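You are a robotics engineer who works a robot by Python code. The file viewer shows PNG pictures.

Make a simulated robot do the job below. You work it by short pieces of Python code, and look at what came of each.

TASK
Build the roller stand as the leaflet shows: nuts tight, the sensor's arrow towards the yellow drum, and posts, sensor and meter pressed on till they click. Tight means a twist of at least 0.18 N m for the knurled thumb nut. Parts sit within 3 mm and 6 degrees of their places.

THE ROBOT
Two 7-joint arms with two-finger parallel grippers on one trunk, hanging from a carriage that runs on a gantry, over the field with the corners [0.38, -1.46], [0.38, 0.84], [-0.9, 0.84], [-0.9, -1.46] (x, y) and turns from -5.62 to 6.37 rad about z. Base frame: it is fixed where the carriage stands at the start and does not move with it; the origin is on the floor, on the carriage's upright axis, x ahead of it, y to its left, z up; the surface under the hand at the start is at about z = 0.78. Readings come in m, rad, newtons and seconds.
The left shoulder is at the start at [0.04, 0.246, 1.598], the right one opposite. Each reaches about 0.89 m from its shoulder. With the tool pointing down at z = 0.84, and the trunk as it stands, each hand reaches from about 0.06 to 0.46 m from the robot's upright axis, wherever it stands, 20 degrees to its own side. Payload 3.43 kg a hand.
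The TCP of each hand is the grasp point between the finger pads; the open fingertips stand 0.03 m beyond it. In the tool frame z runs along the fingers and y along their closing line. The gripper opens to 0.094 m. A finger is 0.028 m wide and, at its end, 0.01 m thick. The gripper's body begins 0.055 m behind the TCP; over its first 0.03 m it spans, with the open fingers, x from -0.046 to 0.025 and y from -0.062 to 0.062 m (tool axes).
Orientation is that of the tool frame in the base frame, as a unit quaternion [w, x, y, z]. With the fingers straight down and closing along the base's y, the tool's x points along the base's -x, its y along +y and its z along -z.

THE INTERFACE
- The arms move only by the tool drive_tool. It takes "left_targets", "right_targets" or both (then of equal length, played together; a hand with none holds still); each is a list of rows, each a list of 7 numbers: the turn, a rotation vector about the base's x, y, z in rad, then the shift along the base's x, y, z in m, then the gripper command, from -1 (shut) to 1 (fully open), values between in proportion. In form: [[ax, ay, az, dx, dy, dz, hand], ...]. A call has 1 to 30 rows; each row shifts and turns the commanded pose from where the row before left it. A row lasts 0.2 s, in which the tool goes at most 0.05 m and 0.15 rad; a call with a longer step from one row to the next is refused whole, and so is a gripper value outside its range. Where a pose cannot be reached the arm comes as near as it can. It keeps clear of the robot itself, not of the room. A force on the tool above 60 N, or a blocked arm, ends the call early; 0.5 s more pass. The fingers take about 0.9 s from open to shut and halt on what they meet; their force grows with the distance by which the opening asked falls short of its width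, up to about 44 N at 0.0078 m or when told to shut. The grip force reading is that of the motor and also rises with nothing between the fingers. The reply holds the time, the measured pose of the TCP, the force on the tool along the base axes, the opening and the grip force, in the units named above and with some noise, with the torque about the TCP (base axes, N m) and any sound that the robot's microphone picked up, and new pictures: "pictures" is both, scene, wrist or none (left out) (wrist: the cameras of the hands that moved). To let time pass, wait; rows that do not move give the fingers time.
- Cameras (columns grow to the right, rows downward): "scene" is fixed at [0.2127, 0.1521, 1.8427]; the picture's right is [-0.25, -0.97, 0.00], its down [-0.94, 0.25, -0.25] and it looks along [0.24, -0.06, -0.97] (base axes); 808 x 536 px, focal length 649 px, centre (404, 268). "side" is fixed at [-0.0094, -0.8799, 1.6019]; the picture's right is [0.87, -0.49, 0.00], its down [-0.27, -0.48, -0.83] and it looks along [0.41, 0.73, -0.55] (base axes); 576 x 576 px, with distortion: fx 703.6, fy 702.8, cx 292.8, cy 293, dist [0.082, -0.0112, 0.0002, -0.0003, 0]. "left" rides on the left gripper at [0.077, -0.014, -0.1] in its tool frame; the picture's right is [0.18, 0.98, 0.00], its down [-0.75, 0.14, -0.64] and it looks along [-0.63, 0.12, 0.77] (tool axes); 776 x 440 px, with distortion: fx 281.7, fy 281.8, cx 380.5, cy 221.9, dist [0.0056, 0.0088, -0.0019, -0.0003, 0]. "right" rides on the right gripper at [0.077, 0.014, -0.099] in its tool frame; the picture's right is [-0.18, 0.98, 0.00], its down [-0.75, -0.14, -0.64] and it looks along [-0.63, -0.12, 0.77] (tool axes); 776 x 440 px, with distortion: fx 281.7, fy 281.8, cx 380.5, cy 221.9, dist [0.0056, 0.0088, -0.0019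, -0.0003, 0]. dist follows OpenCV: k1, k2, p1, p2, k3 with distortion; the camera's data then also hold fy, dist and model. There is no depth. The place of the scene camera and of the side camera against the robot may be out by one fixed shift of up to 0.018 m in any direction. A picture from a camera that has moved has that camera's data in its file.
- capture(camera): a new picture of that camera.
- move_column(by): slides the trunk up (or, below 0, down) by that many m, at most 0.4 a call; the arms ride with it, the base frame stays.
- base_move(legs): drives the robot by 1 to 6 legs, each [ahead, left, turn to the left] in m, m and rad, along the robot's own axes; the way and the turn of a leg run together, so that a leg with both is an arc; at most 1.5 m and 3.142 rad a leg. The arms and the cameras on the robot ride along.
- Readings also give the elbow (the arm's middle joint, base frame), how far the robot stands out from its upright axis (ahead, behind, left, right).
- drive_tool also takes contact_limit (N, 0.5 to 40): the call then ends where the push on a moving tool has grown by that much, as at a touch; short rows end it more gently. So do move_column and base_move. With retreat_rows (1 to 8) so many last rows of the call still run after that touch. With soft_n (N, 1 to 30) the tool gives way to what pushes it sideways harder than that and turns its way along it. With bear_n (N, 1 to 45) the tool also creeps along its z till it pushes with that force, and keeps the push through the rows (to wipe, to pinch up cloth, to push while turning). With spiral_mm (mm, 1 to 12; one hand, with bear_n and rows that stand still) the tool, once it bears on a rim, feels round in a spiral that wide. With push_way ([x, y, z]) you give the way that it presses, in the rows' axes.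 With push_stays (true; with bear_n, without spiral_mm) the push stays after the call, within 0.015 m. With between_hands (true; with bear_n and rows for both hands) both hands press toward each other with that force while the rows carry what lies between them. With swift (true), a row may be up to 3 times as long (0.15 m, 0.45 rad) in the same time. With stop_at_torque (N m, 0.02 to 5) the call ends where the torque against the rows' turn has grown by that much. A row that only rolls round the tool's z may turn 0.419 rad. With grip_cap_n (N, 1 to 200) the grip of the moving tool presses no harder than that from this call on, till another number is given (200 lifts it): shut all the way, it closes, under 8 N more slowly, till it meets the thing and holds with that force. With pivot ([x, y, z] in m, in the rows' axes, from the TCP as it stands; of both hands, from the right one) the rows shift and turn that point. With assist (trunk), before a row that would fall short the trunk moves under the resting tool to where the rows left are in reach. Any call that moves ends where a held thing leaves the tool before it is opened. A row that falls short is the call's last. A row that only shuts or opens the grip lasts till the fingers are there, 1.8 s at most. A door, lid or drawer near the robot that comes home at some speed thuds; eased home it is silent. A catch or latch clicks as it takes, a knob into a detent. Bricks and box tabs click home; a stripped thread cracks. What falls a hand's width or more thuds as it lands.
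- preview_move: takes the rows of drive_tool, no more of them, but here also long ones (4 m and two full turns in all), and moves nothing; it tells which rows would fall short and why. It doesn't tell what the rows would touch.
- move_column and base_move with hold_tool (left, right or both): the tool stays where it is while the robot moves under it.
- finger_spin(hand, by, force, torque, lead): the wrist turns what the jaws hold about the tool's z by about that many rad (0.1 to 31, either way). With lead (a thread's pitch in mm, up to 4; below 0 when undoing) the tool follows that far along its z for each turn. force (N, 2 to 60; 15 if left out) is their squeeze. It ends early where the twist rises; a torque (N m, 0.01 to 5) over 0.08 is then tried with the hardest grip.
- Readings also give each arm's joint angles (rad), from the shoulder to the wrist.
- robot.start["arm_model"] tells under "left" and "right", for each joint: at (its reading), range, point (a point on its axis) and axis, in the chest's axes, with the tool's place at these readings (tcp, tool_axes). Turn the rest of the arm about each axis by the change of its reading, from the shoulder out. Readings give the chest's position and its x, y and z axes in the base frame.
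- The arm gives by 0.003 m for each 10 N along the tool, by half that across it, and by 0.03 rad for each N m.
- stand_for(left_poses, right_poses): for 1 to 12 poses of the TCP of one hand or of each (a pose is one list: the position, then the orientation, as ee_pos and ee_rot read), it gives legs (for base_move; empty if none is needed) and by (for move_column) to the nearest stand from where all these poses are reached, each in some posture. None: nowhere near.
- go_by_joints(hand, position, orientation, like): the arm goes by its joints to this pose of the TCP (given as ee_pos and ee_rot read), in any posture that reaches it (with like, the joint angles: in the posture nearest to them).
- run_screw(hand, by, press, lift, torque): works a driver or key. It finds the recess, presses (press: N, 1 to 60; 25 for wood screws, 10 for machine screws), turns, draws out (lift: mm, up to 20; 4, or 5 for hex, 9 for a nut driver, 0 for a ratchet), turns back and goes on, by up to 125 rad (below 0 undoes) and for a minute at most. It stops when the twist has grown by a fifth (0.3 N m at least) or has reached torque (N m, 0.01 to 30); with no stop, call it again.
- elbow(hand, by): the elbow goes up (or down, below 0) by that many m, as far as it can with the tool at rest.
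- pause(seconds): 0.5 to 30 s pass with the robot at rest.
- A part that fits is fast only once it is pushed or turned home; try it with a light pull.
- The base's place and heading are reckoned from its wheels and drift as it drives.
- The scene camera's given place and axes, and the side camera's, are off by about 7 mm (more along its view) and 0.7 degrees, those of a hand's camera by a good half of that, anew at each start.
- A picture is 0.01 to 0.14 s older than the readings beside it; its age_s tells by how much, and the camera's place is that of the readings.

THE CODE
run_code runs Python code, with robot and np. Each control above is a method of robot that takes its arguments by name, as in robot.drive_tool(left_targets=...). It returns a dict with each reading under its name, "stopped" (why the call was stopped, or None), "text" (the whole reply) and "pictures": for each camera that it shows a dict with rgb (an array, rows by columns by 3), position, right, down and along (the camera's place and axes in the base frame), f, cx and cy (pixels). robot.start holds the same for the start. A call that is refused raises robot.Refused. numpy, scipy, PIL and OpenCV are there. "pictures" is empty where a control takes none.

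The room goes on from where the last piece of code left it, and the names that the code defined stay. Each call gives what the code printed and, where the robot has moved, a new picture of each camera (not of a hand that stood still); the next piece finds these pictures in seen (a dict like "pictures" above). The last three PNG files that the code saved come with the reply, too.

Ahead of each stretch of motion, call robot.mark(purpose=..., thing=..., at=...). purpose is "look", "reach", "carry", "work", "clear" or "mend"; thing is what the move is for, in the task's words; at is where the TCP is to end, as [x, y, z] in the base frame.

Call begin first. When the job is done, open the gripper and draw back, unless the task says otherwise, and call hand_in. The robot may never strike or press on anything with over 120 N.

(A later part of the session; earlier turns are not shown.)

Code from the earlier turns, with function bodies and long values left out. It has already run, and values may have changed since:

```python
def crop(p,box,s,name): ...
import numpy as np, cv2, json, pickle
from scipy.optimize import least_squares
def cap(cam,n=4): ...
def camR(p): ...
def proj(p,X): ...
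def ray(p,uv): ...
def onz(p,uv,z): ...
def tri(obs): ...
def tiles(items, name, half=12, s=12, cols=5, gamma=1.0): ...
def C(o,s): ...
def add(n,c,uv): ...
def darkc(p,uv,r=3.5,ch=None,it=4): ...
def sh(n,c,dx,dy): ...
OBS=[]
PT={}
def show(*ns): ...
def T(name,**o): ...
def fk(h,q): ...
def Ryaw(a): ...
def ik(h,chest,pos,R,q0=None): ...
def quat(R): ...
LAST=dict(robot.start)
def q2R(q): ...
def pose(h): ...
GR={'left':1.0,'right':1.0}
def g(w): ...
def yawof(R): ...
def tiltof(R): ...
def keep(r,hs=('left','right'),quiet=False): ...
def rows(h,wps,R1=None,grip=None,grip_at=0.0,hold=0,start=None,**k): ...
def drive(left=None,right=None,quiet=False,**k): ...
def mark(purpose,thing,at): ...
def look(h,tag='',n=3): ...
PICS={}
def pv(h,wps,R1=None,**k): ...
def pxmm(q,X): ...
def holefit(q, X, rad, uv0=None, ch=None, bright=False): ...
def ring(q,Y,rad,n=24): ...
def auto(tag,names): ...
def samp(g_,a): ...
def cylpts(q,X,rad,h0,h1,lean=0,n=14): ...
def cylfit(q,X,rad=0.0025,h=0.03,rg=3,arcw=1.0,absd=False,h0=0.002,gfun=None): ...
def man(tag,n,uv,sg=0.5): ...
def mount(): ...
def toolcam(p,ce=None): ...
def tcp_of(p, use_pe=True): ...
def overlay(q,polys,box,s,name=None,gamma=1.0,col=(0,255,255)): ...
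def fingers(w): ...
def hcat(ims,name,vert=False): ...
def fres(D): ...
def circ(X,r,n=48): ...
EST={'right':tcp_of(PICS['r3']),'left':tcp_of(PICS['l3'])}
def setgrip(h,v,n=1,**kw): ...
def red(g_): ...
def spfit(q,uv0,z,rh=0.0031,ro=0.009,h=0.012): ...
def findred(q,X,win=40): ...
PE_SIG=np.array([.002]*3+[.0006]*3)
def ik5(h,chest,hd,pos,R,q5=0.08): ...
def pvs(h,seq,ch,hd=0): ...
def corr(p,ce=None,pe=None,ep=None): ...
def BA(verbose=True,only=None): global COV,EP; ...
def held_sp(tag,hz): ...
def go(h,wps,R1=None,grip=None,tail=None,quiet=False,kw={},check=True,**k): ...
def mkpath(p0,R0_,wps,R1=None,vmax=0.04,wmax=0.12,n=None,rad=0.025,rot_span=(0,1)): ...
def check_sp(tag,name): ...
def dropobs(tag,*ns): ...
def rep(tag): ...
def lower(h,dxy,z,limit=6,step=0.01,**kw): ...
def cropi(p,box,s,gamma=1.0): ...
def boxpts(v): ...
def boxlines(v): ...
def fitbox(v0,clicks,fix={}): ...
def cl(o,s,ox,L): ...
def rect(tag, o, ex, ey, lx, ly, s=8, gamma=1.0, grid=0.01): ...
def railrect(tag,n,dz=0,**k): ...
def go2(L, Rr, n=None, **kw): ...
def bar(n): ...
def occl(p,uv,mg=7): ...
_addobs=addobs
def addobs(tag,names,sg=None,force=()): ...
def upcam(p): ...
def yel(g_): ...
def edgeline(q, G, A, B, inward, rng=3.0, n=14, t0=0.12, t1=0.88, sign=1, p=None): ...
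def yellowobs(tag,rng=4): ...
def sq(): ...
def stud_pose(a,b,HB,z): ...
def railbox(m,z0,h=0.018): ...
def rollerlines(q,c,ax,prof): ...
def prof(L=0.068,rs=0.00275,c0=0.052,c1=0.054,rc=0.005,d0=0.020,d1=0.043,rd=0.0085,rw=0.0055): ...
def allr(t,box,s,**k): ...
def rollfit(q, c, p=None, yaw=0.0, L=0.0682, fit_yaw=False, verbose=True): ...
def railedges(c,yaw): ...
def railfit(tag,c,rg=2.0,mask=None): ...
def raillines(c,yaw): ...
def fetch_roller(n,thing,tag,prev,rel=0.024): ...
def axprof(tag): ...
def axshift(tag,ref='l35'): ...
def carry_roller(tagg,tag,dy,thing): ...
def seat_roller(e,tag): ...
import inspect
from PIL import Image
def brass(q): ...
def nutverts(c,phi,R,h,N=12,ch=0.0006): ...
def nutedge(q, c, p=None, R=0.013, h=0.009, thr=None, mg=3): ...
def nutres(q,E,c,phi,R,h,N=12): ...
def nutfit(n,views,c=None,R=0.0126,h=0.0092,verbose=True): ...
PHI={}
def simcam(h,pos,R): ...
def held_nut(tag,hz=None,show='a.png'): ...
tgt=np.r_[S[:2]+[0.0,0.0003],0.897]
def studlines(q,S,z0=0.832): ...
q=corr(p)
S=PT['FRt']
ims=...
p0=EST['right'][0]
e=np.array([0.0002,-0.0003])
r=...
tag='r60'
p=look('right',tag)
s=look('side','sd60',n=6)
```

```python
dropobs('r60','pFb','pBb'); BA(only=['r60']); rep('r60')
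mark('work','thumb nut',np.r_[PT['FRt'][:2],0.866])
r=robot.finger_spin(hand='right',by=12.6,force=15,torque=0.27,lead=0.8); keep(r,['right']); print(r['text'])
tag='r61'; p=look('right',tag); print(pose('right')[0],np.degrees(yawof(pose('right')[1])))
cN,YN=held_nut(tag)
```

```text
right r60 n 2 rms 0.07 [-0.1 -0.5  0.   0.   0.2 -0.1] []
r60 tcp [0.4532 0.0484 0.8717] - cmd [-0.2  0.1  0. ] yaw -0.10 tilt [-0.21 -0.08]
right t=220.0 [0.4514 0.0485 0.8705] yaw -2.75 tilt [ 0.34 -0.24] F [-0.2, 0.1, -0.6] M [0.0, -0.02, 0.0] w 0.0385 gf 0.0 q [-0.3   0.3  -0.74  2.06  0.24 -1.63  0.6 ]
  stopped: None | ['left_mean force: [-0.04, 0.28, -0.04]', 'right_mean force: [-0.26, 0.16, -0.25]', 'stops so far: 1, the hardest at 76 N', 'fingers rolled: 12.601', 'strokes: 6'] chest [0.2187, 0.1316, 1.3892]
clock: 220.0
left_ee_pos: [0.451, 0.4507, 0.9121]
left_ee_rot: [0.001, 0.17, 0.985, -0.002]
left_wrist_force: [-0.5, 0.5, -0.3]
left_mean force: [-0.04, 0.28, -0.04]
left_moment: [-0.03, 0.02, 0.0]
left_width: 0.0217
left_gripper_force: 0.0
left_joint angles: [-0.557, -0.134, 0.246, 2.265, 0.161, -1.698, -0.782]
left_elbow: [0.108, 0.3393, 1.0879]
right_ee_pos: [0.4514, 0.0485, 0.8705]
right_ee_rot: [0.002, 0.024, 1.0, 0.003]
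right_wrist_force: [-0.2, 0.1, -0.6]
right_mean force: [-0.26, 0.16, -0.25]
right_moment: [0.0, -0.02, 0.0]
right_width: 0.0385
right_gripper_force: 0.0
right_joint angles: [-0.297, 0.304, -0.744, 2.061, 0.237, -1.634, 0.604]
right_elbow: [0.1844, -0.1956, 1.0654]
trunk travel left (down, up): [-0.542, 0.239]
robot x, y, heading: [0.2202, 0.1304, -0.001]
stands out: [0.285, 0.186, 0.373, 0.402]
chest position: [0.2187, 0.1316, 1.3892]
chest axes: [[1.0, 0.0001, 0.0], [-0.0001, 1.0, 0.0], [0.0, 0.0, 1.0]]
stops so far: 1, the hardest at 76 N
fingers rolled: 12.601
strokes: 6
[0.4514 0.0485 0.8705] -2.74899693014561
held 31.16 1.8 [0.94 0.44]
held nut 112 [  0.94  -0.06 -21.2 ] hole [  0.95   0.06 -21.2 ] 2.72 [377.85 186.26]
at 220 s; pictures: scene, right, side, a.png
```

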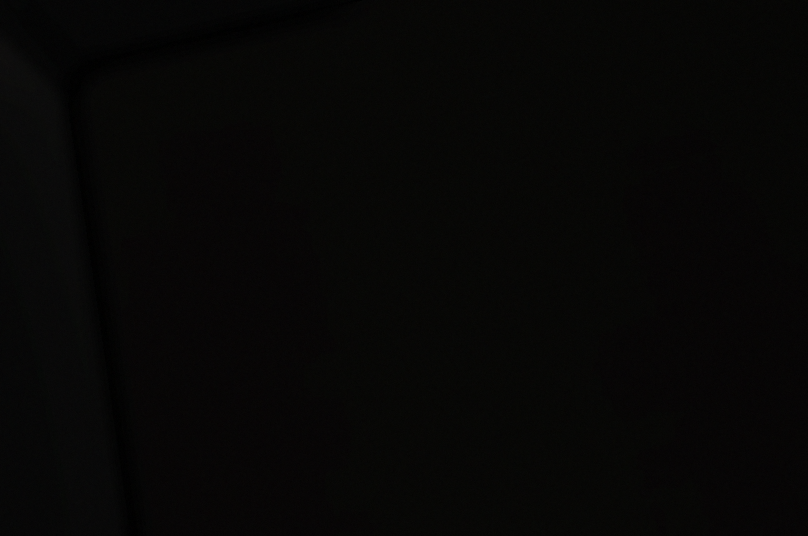

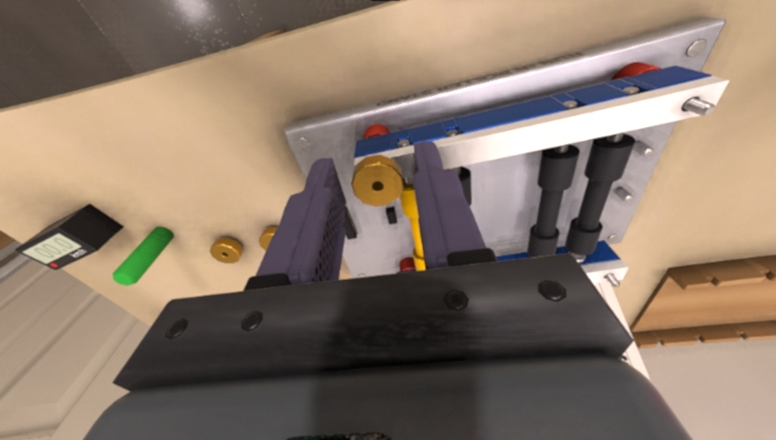

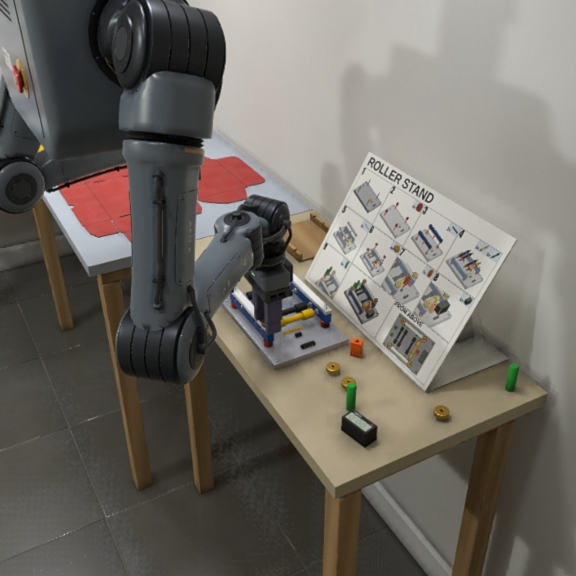

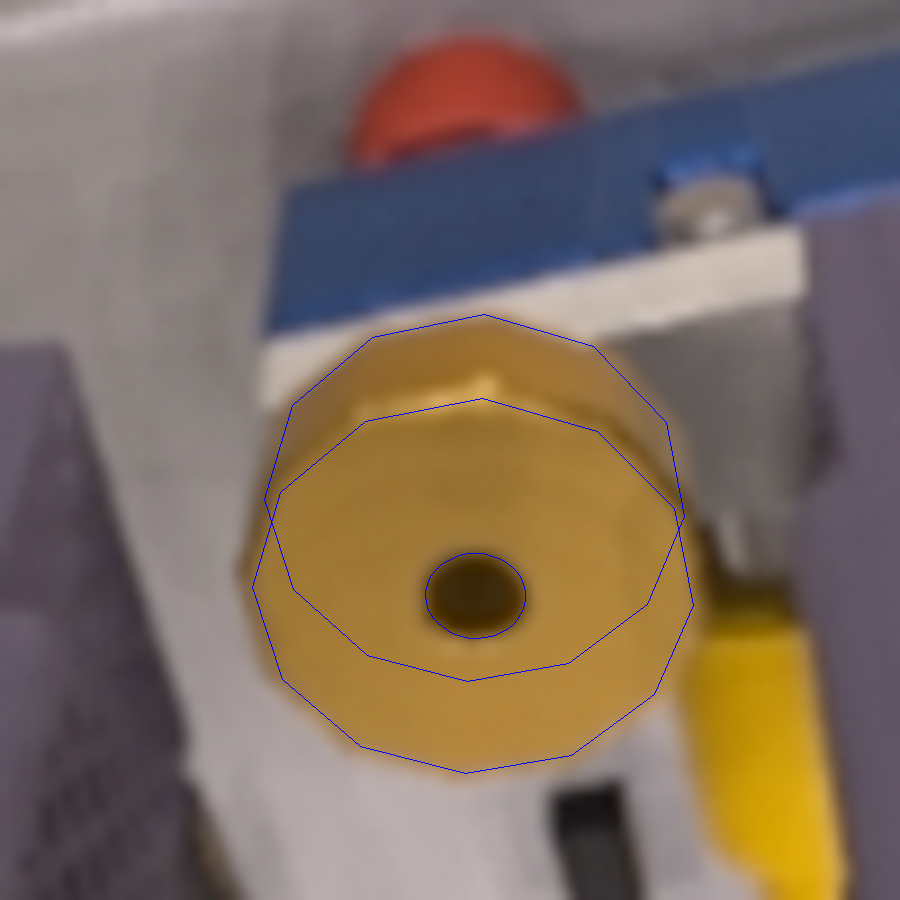

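```python
def G_(q,ch): 
    f=q['rgb'].astype(np.float32); return np.ascontiguousarray(cv2.GaussianBlur(ch(f),(0,0),0.4))
def warpfit(tag,ref,planes,verbose=True,x0=None):
    # pose of picture `tag` from photometric match with picture `ref` on horizontal patches (x0,x1,y0,y1,z)
    p=PICS[tag]; pr=PICS[ref]; qr=corr(pr); P=[]; K=[]
    for k,(xa,xb,ya,yb,z) in enumerate(planes):
        X,Y=np.meshgrid(np.arange(xa,xb,0.0006),np.arange(ya,yb,0.0006)); P.append(np.c_[X.ravel(),Y.ravel(),np.full(X.size,z)]); K.append(np.full(X.size,k))
    return P
# simple version: landmarks
for t in ['r60','r61']:
    p=PICS[t]; addobs(t,['n2']+(['n1'] if t=='r60' else [])); 
ims=[]
for t in ['r59','r60','r61']:
    q=corr(PICS[t]); row=[]
    for n,rad in (('scFR',0.004),('scFL',0.004),('FLt',0.0018)):
        u=proj(q,PT[n])[0]; b=(int(u[0])-16,int(u[1])-16,int(u[0])+16,int(u[1])+16); row.append(overlay(q,[circ(PT[n],rad)],b,12,gamma=0.9,col=(255,0,255))); print(t,n,b[:2],u.round(2))
    hcat(row,'t.png'); ims.append(Image.open('t.png').copy())
hcat(ims,'a.png',vert=True)
import os; os.remove('t.png')
```

```text
r59 scFR (294, 105) [310.24 121.45]
r59 scFL (638, 37) [654.61  53.92]
r59 FLt (639, 87) [655.98 103.64]
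r60 scFR (287, 120) [303.29 136.44]
r60 scFL (675, 46) [691.29  62.48]
r60 FLt (685, 106) [701.29 122.03]
r61 scFR (288, 125) [304.32 141.46]
r61 scFL (678, 29) [694.94  45.85]
r61 FLt (691, 90) [707.06 106.59]
at 220 s; pictures: a.png
```

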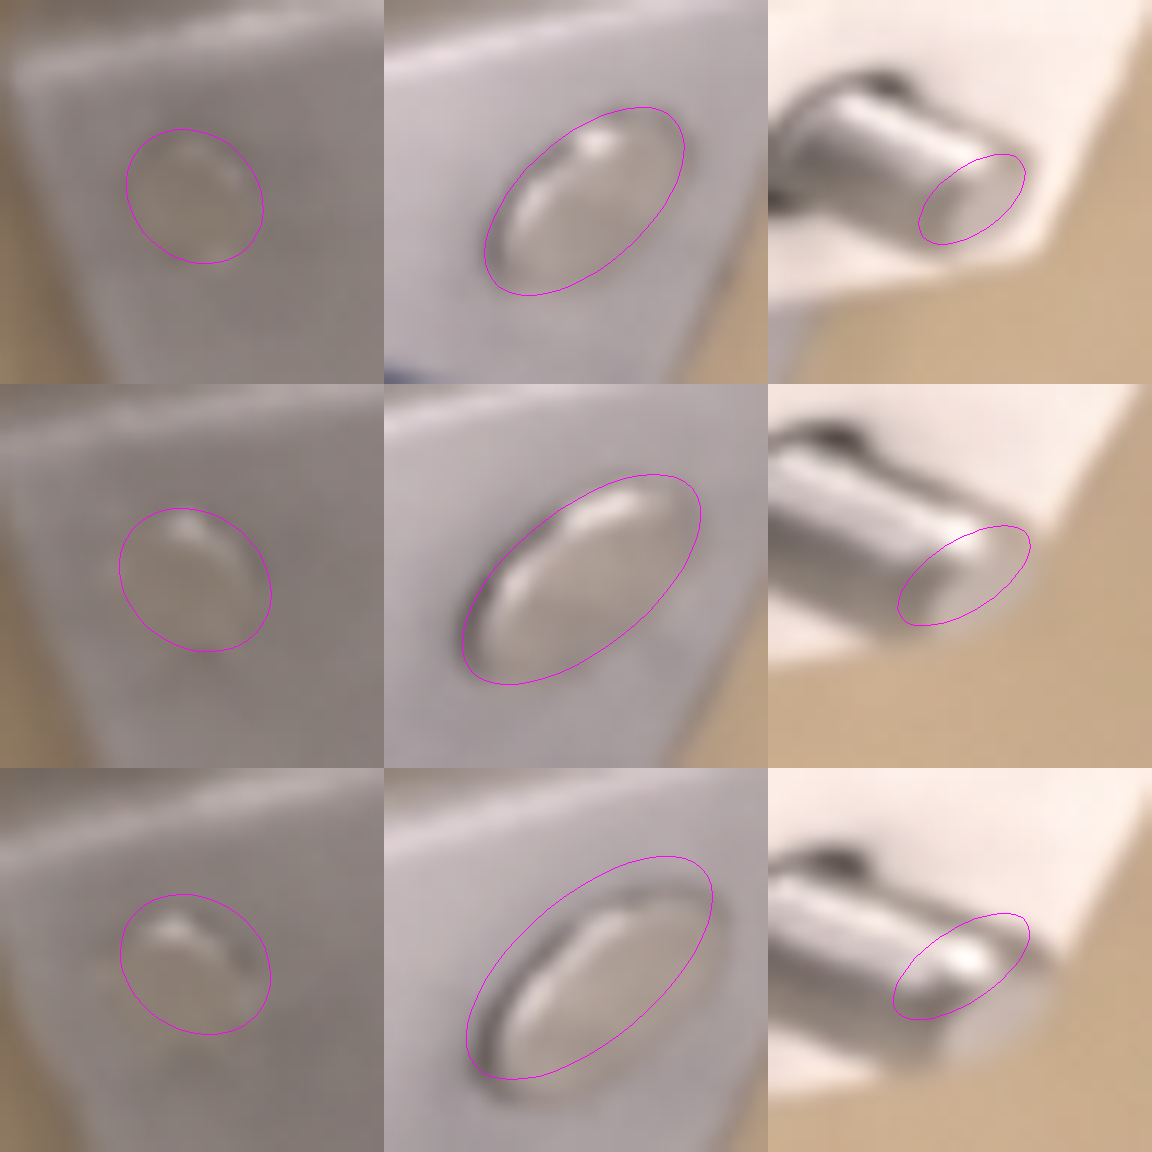

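```python
def patch(q,X,half,st=0.0002):
    a=np.arange(-half,half+1e-9,st); A,B=np.meshgrid(a,a); P=np.array(X)+np.c_[A.ravel(),B.ravel(),0*A.ravel()]; u=(proj(q,P)-.5).astype(np.float32)
    return cv2.remap(q['rgb'].astype(np.float32),u[:,0].reshape(A.shape),u[:,1].reshape(A.shape),cv2.INTER_CUBIC),u
def track(q,qr,X,half=0.006,rg=0.003,st=0.0002,p=None,pr=None):
    T,ur=patch(qr,X,half,st); I,u=patch(q,X,half+rg,st)
    for uu,pp in((u,p),(ur,pr)):
        if uu.min()<1 or uu[:,0].max()>774 or uu[:,1].max()>438: return None
    for qq,pp in((q,p),(qr,pr)):
        if pp is not None and any(occl(pp,v,1) for v in proj(qq,circ(X,half,9))): return None
    M=cv2.matchTemplate(I,T,cv2.TM_CCOEFF_NORMED); j,i=np.unravel_index(M.argmax(),M.shape)
    if not(0<i<M.shape[1]-1 and 0<j<M.shape[0]-1): return None
    sub=lambda a,b,c:0.5*(a-c)/(a-2*b+c)
    d=np.array([i+sub(*M[j,i-1:i+2]),j+sub(*M[j-1:j+2,i])])*st-rg
    return proj(q,np.array(X)+np.r_[d,0])[0],M.max(),d
def relpose(tag,refs,pts,verbose=True,thr=0.85):
    p=PICS[tag]; pe=p.get('pe',np.zeros(6)) 
    for it in range(2):
        q=corr(p,None,pe); ob=[]
        for nm,X in pts.items():
            for rf in refs:
                o=track(q,corr(PICS[rf]),X,p=p,pr=PICS[rf])
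                if o is not None and o[1]>thr: ob.append((nm,np.array(X),o[0],o[1])); break
        if len(ob)<2: print('too few',ob); return
        X=np.array([o[1] for o in ob]); U=np.array([o[2] for o in ob])
        s=least_squares(lambda v:np.r_[((proj(corr(p,None,v),X)-U)/0.25).ravel(),v/PE_SIG],pe,x_scale=1e-3,loss='soft_l1',f_scale=2); pe=s.x
    p['pe']=pe
    if verbose: print(tag,'pe',(pe*1000).round(1),[(o[0],round(float(o[3]),2),e.round(1).tolist()) for o,e in zip(ob,proj(corr(p),X)-U)])
ZS=0.833
LM={'cFR':PT['cFR'],'cFL':PT['cFL'],'scFL':PT['scFL'],'scFR':PT['scFR'],'n2':PT['n2'],'n1':PT['n1'],'n4':PT['n4'],'sFL':(0.446,0.2033,ZS),'FLt':(0.4533,0.1923,0.839),'spFR':(0.446,0.0482,0.795),'spFL':(0.446,0.192,0.795),'ax2':(0.447,0.0916,0.821),'ax3':(0.447,0.149,0.821),'ax4':(0.447,0.175,0.821),'pB':PT['pBt']-[0,0,0.004]}
def nutz(tag,S,hz=None):
    p=PICS[tag]; q=corr(p); tp,Rt=tcp_of(p); c,Y=held_nut(tag,hz,show=None); out=[]
    for Z in(c,Y):
        u=proj(upcam(p),Z)[0]; d=ray(q,u); o=q['position']; t=((np.array(S[:2])-o[:2])@d[:2])/(d[:2]@d[:2]); X=o+t*d; out.append(X)
    print(tag,'tcp',tp.round(4),'nut top z',[round(X[2],4) for X in out],'side',[round(1000*np.linalg.norm(X[:2]-S[:2]),2) for X in out]); return out[1][2]
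relpose('r60',['r59'],LM); relpose('r61',['r60'],LM)
SF=np.array([0.4533,0.0482])
nutz('r60',SF); nutz('r61',SF)
```

```text
r60 pe [-0.2 -0.4 -0.7 -0.1  0.3 -0. ] [('cFR', 0.97, [-0.0, 0.2]), ('cFL', 0.97, [0.3, 0.3]), ('scFL', 0.86, [-0.2, 0.4]), ('n2', 0.99, [0.1, 0.3]), ('n1', 0.99, [0.1, 0.1]), ('sFL', 0.99, [-0.3, 0.0]), ('FLt', 0.91, [1.6, 0.5]), ('spFR', 0.99, [0.0, -0.2]), ('spFL', 0.99, [0.8, 0.0]), ('ax2', 0.99, [-0.5, -0.4]), ('ax3', 0.98, [0.1, -0.5]), ('ax4', 0.98, [-0.5, -0.6]), ('pB', 0.99, [-0.3, -0.3])]
r61 pe [-0.6  0.2  1.5 -0.4  0.7 -1.4] [('cFR', 0.98, [0.1, 0.1]), ('scFL', 0.87, [0.2, -0.3]), ('scFR', 0.86, [0.0, 0.0]), ('n2', 0.99, [-0.1, 0.1]), ('sFL', 1.0, [0.1, 0.0]), ('FLt', 0.99, [-0.1, 0.1]), ('spFR', 0.99, [0.0, -0.1]), ('spFL', 1.0, [-0.2, 0.2]), ('ax2', 1.0, [0.4, -0.2]), ('ax3', 1.0, [-0.0, -0.1]), ('ax4', 1.0, [-0.2, -0.1]), ('pB', 0.99, [-0.0, 0.1])]
held 45.86 25.9 [-0.57 -0.33]
held nut 89 [ -0.57  -0.83 -21.2 ] hole [ -0.21  -0.13 -21.2 ] 2.72 [377.02 184.34]
r60 tcp [0.4531 0.0485 0.8718] nut top z [np.float64(0.8496), np.float64(0.8499)] side [np.float64(0.78), np.float64(0.01)]
held 31.16 1.8 [0.94 0.44]
held nut 112 [  0.94  -0.06 -21.2 ] hole [  0.95   0.06 -21.2 ] 2.72 [377.85 186.26]
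r61 tcp [0.4518 0.0483 0.8704] nut top z [np.float64(0.8483), np.float64(0.8483)] side [np.float64(0.01), np.float64(0.13)]
at 220 s; pictures: none, as the robot has not moved
```

```python
tp,Rt=tcp_of(PICS['r61']); print(tp,np.degrees(yawof(Rt)),np.degrees(tiltof(Rt)))
for i in range(3):
    p=cap('right',1); a,b=tcp_of(p,False); print(a.round(4),np.degrees(yawof(b)).round(2),np.degrees(tiltof(b)).round(2), p['r'].get('clock'))
print(p['r'].keys())
for a in (1.5,2.5,3.0,3.3):
    print(a,robot.preview_move(right_targets=[[0,0,-a/3,0,0,0,GR['right']]]*3)['text'][:160])
for a in (1.5,2.1,2.4,3.0):
    print(-a,robot.preview_move(right_targets=[[0,0,a/3,0,0,0,GR['right']]]*3)['text'][:160])
```

```text
[0.45177077 0.0483248  0.87036106] -2.790766124976674 [ 0.33992904 -0.15441764]
[0.4522 0.0476 0.8718] -2.85 [ 0.39 -0.2 ] None
[0.4522 0.0476 0.8718] -2.85 [ 0.39 -0.2 ] None
[0.4522 0.0476 0.8718] -2.85 [ 0.39 -0.2 ] None
dict_keys(['stopped', 'text', 'taken'])
1.5 every row is in reach
2.5 every row is in reach
3.0 every row is in reach
3.3 right hand would fall short: row 3 (row 3: joint 5, 7 at its end (1 is at the shoulder); short by 0.002 m and 0.209 rad; another posture of the arm reaches the 
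-1.5 every row is in reach
-2.1 every row is in reach
-2.4 every row is in reach
-3.0 every row is in reach
at 220 s; pictures: scene, side
```

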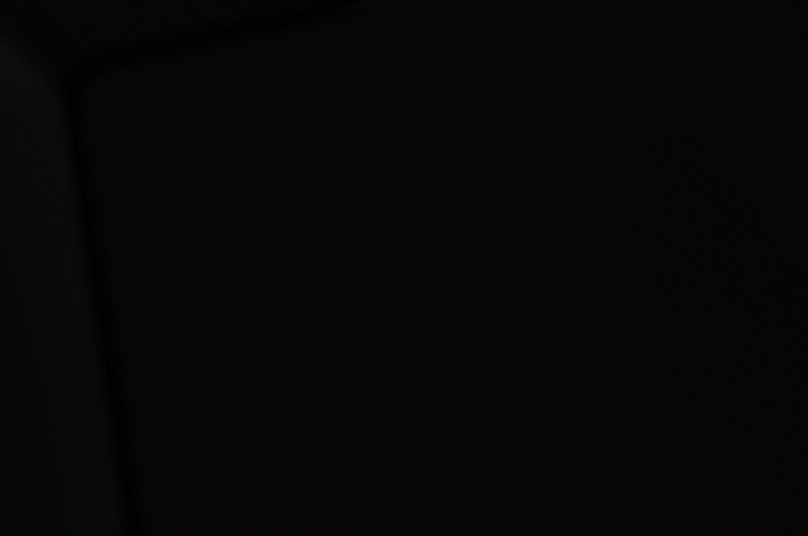

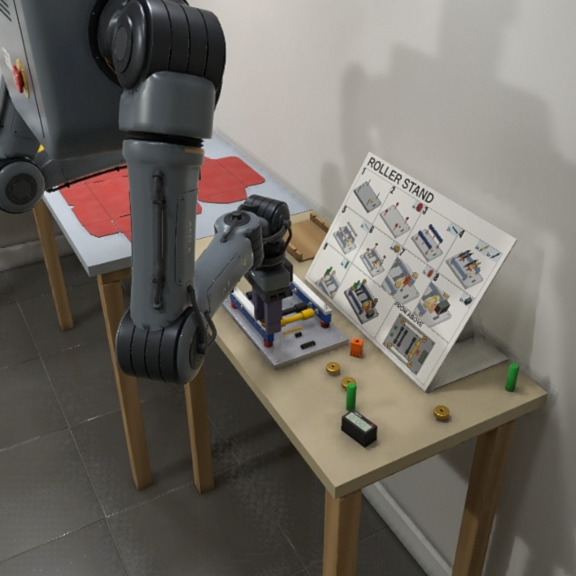

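```python
def recentre(tag,S,dz=0.0,lim=0.0006):
    tp,Rt=tcp_of(PICS[tag]); c=np.array(S[:2])-(Rt@np.array([0,-0.0003,0]))[:2]; e=c-tp[:2]; tl=tiltof(Rt)
    print('recentre',(e*1000).round(2),np.degrees(tl).round(2))
    if np.linalg.norm(e)>lim or abs(dz)>0.001:
        drive(right=[[float(-0.7*tl[0]),float(-0.7*tl[1]),0,float(e[0]),float(e[1]),float(dz),g(0.034)]],quiet=True)
def spin(by,tag,S,ref,torque=0.27):
    r=robot.finger_spin(hand='right',by=by,force=15,torque=torque,lead=0.8); keep(r,['right'])
    GR['right']=g(LAST['right_width'])
    p=look('right',tag); return r
recentre('r61',SF)
r=spin(31,'r62',SF,'r61')
relpose('r62',['r61','r60'],LM); nutz('r62',SF); cN,YN=held_nut('r62')
```

```text
recentre [1.54 0.17] [ 0.34 -0.15]
right t=280.3 [0.4528 0.0477 0.8686] yaw -152.93 tilt [ 0.28 -0.17] F [0.1, -0.6, -0.2] M [0.02, -0.01, -0.01] w 0.0384 gf 0.0 q [-0.04  0.38 -1.13  1.99  1.16 -1.7   2.68]
  stopped: None | ['left_mean force: [0.09, -0.03, 0.09]', 'right_mean force: [0.05, -0.04, 0.12]', 'stops so far: 1, the hardest at 76 N', 'fingers rolled: 15.184', 'strokes: 7'] chest [0.2187, 0.1316, 1.3892]
too few [('n2', array([ 0.52851836, -0.11115186,  0.79084576]), array([687.11590537,  90.31809609]), np.float32(0.8808762))]
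held 39.15 27.5 [0.23 0.49]
held nut 119 [  0.23  -0.01 -21.2 ] hole [  0.15  -0.28 -21.2 ] 2.8 [376.86 185.  ]
r62 tcp [0.4522 0.0485 0.8683] nut top z [np.float64(0.8489), np.float64(0.8489)] side [np.float64(0.6), np.float64(0.88)]
held 39.15 27.5 [0.23 0.49]
held nut 119 [  0.23  -0.01 -21.2 ] hole [  0.15  -0.28 -21.2 ] 2.8 [376.86 185.  ]
at 280 s; pictures: scene, right, side, a.png
```

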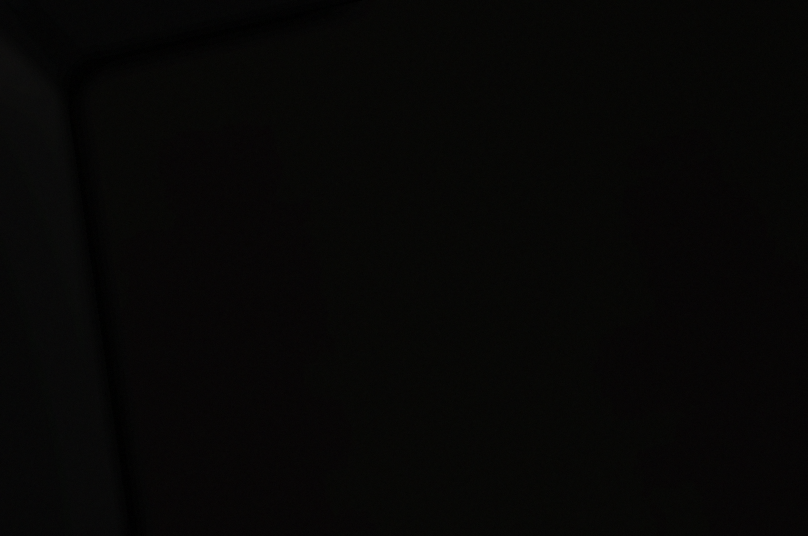

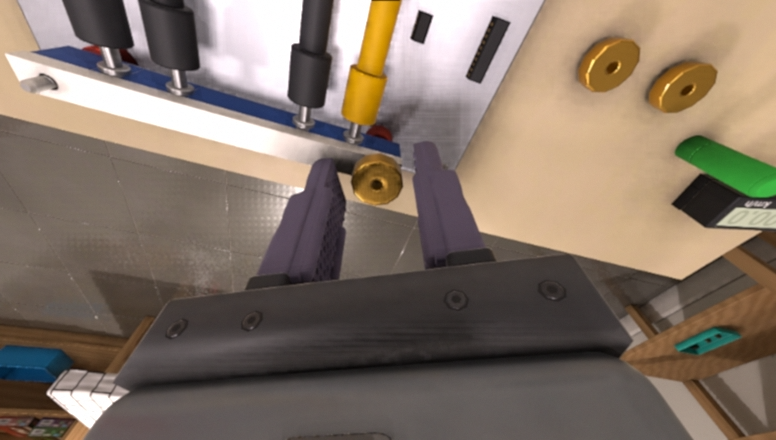

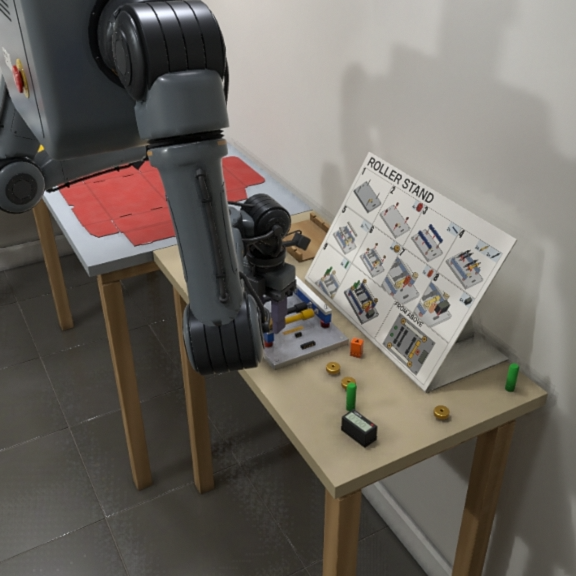

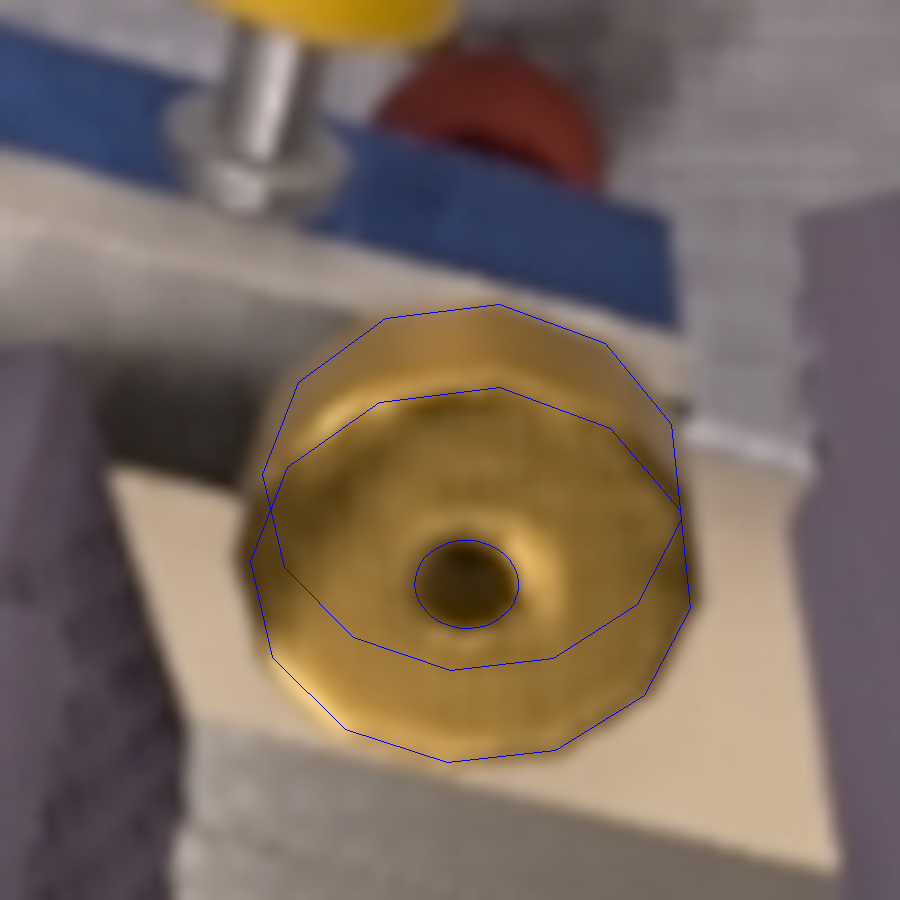

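```python
r=spin(31,'r63',SF,'r62'); print(r['text'][-400:])
cN,YN=held_nut('r63'); print(tcp_of(PICS['r63'])[0])
```

```text
right t=317.1 [0.453  0.048  0.8687] yaw -38.28 tilt [0.22 0.29] F [0.1, 0.3, 1.1] M [0.0, -0.01, -0.02] w 0.0385 gf 0.1 q [-0.25  0.32 -0.82  2.04  0.46 -1.65  1.08]
  stopped: the twist at the wrist rose to the torque asked for | ['left_mean force: [0.23, 0.21, 0.09]', 'right_mean force: [0.17, -0.37, 0.18]', 'stops so far: 1, the hardest at 76 N', 'fingers rolled: 4.206', 'strokes: 4', 'stopped: the twist at the wrist rose to the torque asked for'] chest [0.2187, 0.1316, 1.3892]
0.1988, -0.1996, 1.0659]
trunk travel left (down, up): [-0.542, 0.239]
robot x, y, heading: [0.2202, 0.1304, -0.001]
stands out: [0.286, 0.185, 0.373, 0.406]
chest position: [0.2187, 0.1316, 1.3892]
chest axes: [[1.0, 0.0001, 0.0], [-0.0001, 1.0, 0.0], [0.0, 0.0, 1.0]]
stops so far: 1, the hardest at 76 N
fingers rolled: 4.206
strokes: 4
stopped: the twist at the wrist rose to the torque asked for
held 11.65 4.2 [0.51 0.27]
held nut 120 [  0.51  -0.23 -21.2 ] hole [  0.43  -0.1  -21.2 ] 2.67 [377.33 185.42]
[0.45304252 0.0484946  0.86793213]
at 317 s; pictures: scene, right, side, a.png
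```

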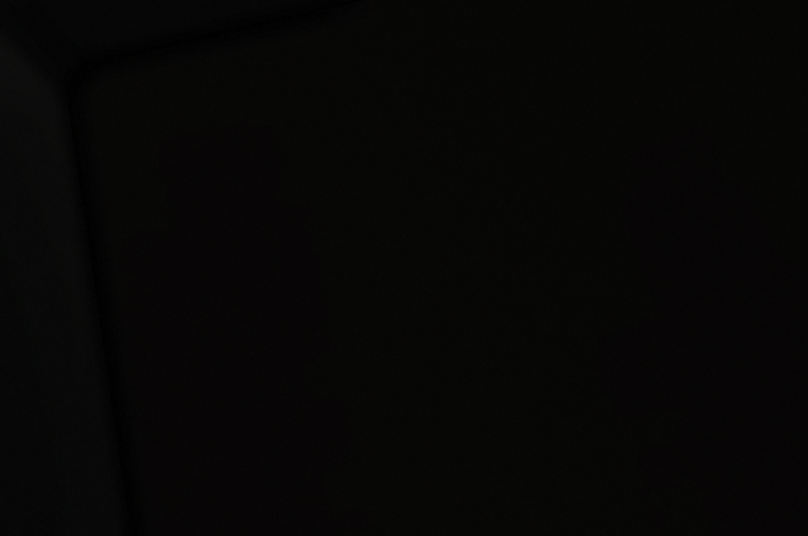

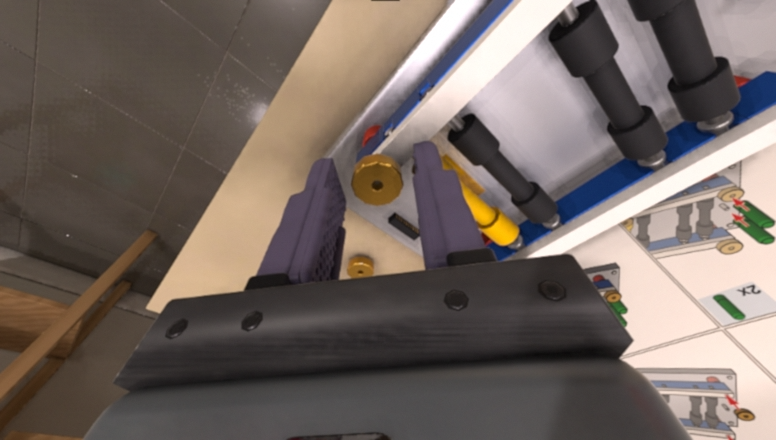

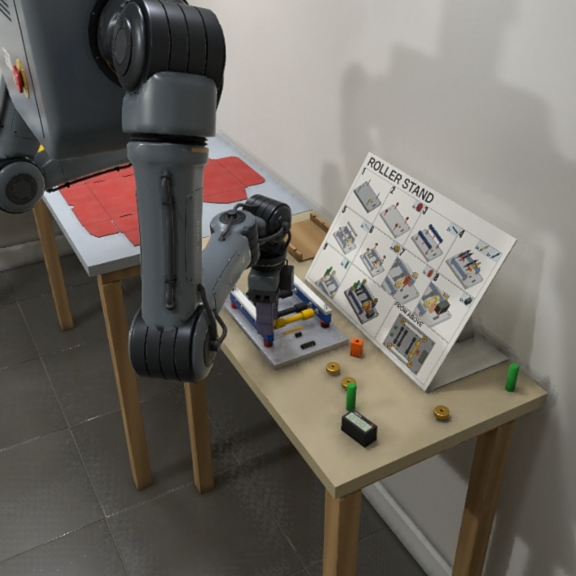

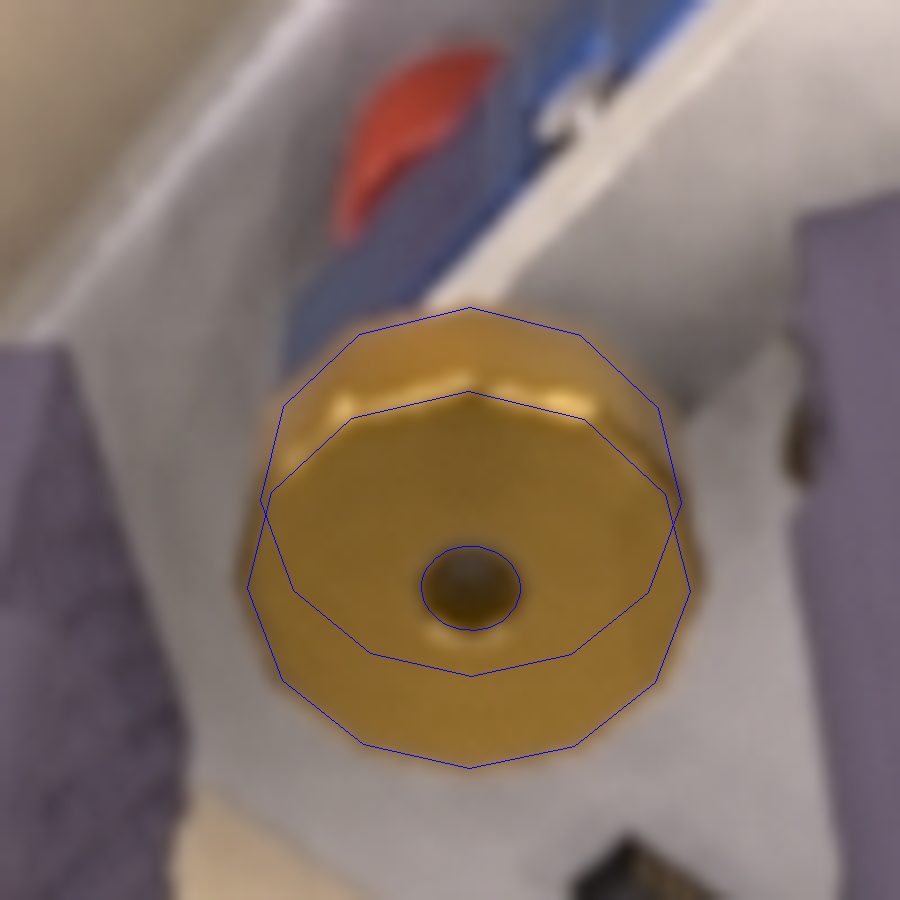

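```python
def resync(h,tag):
    tp,Rt=tcp_of(PICS[tag]); pm,Rm=pose(h); EST[h]=((tp+pm)/2,Rt); print('EST',EST[h][0].round(4))
def to_nut(n,yaw,tag,via,op=0.035):
    p0=EST['right'][0]; N=PT[n]
    mark('clear','thumb nut',p0+[0,0,0.03])
    mark('reach','thumb nut',np.r_[N[:2],0.812])
    go('right',[p0+[0,0,0.034]]+via+[np.r_[N[:2]+[0.0002,0.0003],0.885],np.r_[N[:2]+[0.0002,0.0003],0.833]],Ryaw(yaw),grip=g(op),grip_at=0.4,rad=0.03,vmax=0.042,wmax=0.145,rot_span=(0.08,0.85),hold=1)
    p=look('right',tag); tp,Rt=rep(tag); q=corr(p)
    E=nutedge(q,N,p); ph,d=nutfit(n,[(q,E)]); c=N+np.r_[d[0],0]; d=c-tp; print(len(E),c.round(4),'offset',(d*1000).round(1),'in tool',(Ryaw(yaw).T@d*1000).round(1))
    V=nutverts(c,ph,0.0126,0.0092)
    overlay(q,[V[list(range(12))+[0]],V[[36+k for k in list(range(12))+[0]]]],(280,80,480,240),6,'a.png',gamma=0.8,col=(0,0,255))
    return d,ph
resync('right','r63')
d,ph=to_nut('n1',PHI['n1']%np.radians(30),'r64',[])
cropi(PICS['r64'],(560,0,776,200),6,gamma=0.8).save('b.png')
```

```text
EST [0.453  0.0482 0.8683]
right t=320.2 [ 0.5255 -0.0633  0.8347] yaw 15.29 tilt [ 0.24 -0.08] F [0.6, 0.0, 0.1] M [-0.01, 0.0, 0.02] w 0.0355 gf 0.1 q [-0.35  0.07 -0.21  1.91  0.14 -1.55 -0.18]
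  stopped: None | ["right joints allow a turn about the tool's z of: [4.189, -4.014]", 'stops so far: 1, the hardest at 76 N'] chest [0.2187, 0.1316, 1.3892]
r64 tcp [ 0.527  -0.0621  0.8341] - cmd [0.  0.2 1.1] yaw 15.22 tilt [ 0.2  -0.15]
n1 15.03 10.0 [0.96 0.13]
120 [ 0.5278 -0.0624  0.7908] offset [  0.7  -0.3 -43.2] in tool [-0.6 -0.5 43.2]
at 320 s; pictures: scene, right, side, a.png, b.png
```

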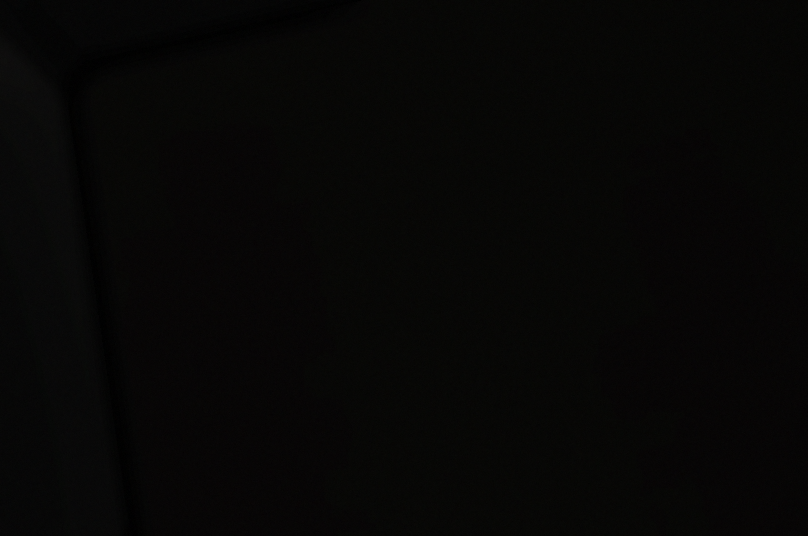

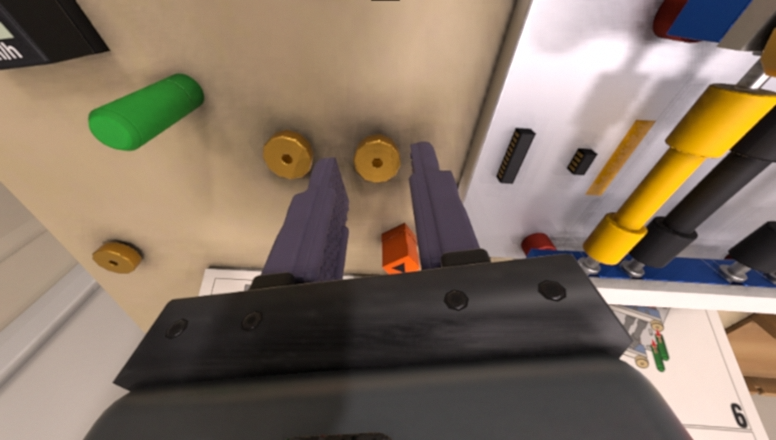

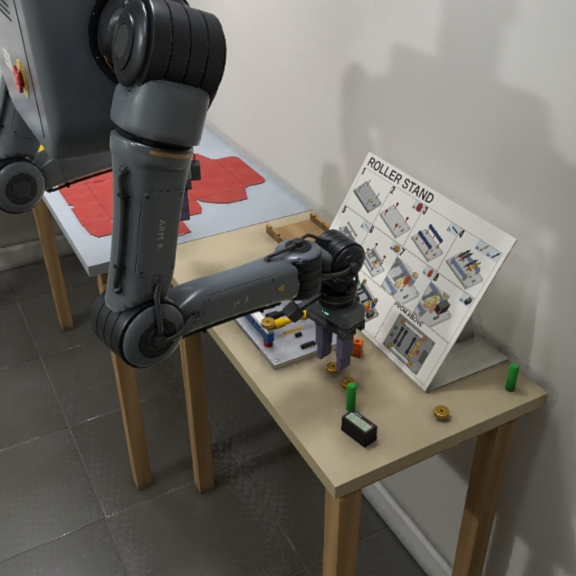

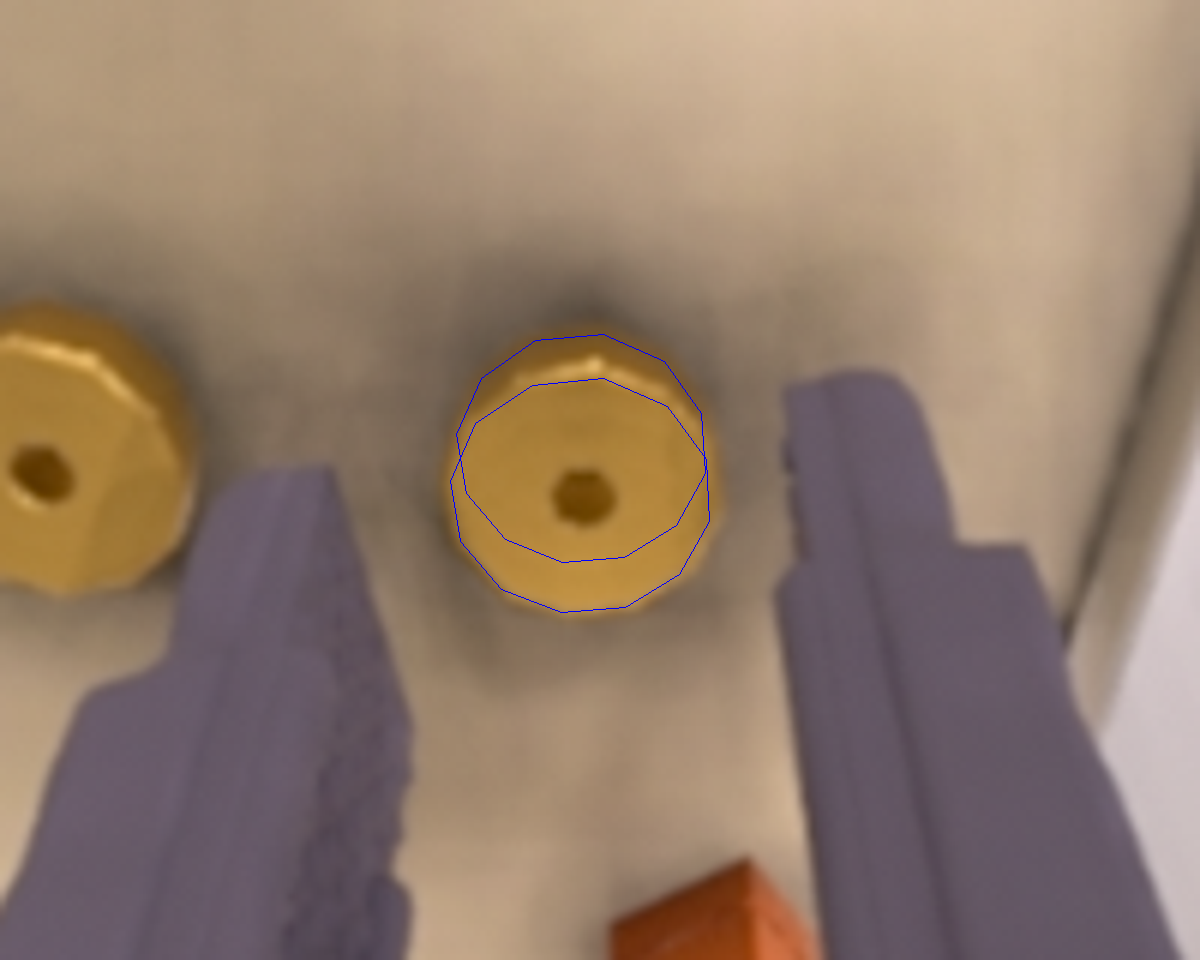

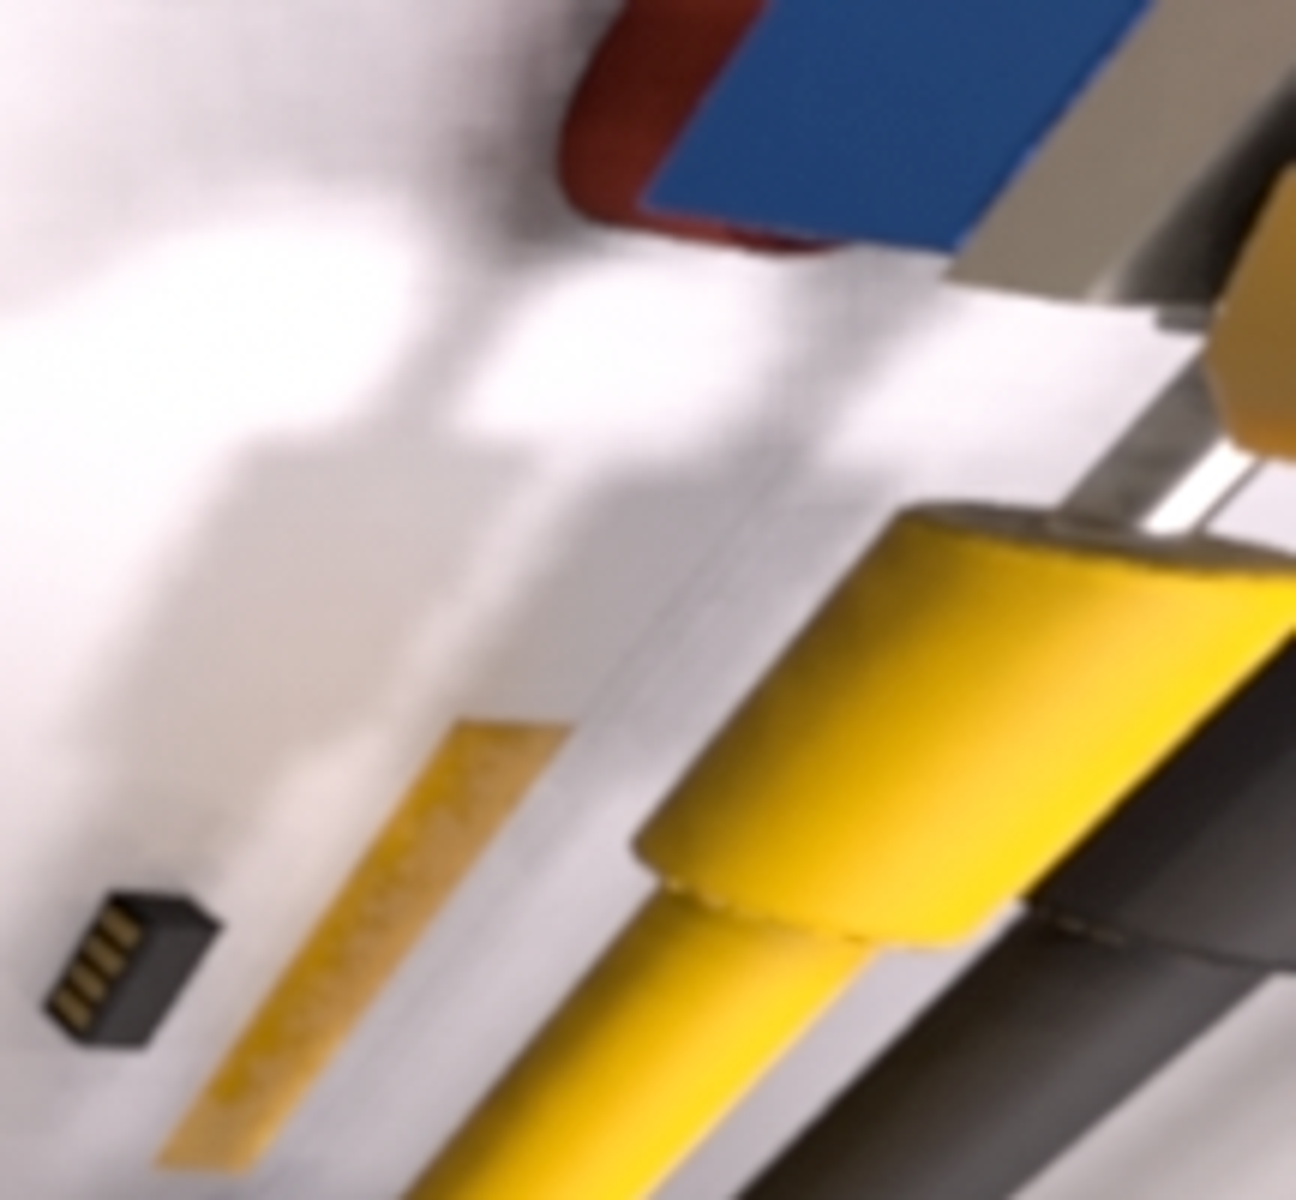

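```python
addobs('r64',['n1','n2','n4']); yellowobs('r64'); BA(only=['r64']); tp,Rt=rep('r64'); q=corr(PICS['r64'])
V=nutverts([0.4533,0.0482,0.8458],np.radians(-34),0.0126,0.0092)
ZS=0.833
L=[V[[12+k for k in list(range(12))+[0]]],V[[36+k for k in list(range(12))+[0]]],circ([0.4533,0.0482,ZS],0.007)]+boxlines([0.4533,0.1202,0,0.014,0.166,0.8252,ZS])+boxlines([0.4533,0.1202,0,0.014,0.166,0.8052,0.8252])
im=Image.fromarray(np.pad(q['rgb'],((60,0),(0,80),(0,0)))); q2=dict(q); q2['rgb']=np.array(im); q2['cy']=q['cy']+60
overlay(q2,L,(640,0,856,170),6,'a.png',gamma=0.7,col=(255,0,255))
s=look('side','sd64',n=8); cropi(s,(245,305,295,355),18,gamma=0.8).save('b.png')
E=nutedge(q,PT['n1'],PICS['r64']); ph,d=nutfit('n1',[(q,E)]); c=PT['n1']+np.r_[d[0],0]; d=c-tp; print((d*1000).round(2))
```

```text
right r64 n 7 rms 0.08 [-0.1  0.8  0.4 -0.4 -0.3 -0.2] []
r64 tcp [ 0.5267 -0.0624  0.8339] - cmd [-0.3 -0.2  0.9] yaw 15.21 tilt [ 0.15 -0.15]
n1 14.37 10.1 [ 0.45 -0.27]
[  0.62  -0.36 -43.01]
at 320 s; pictures: a.png, b.png
```

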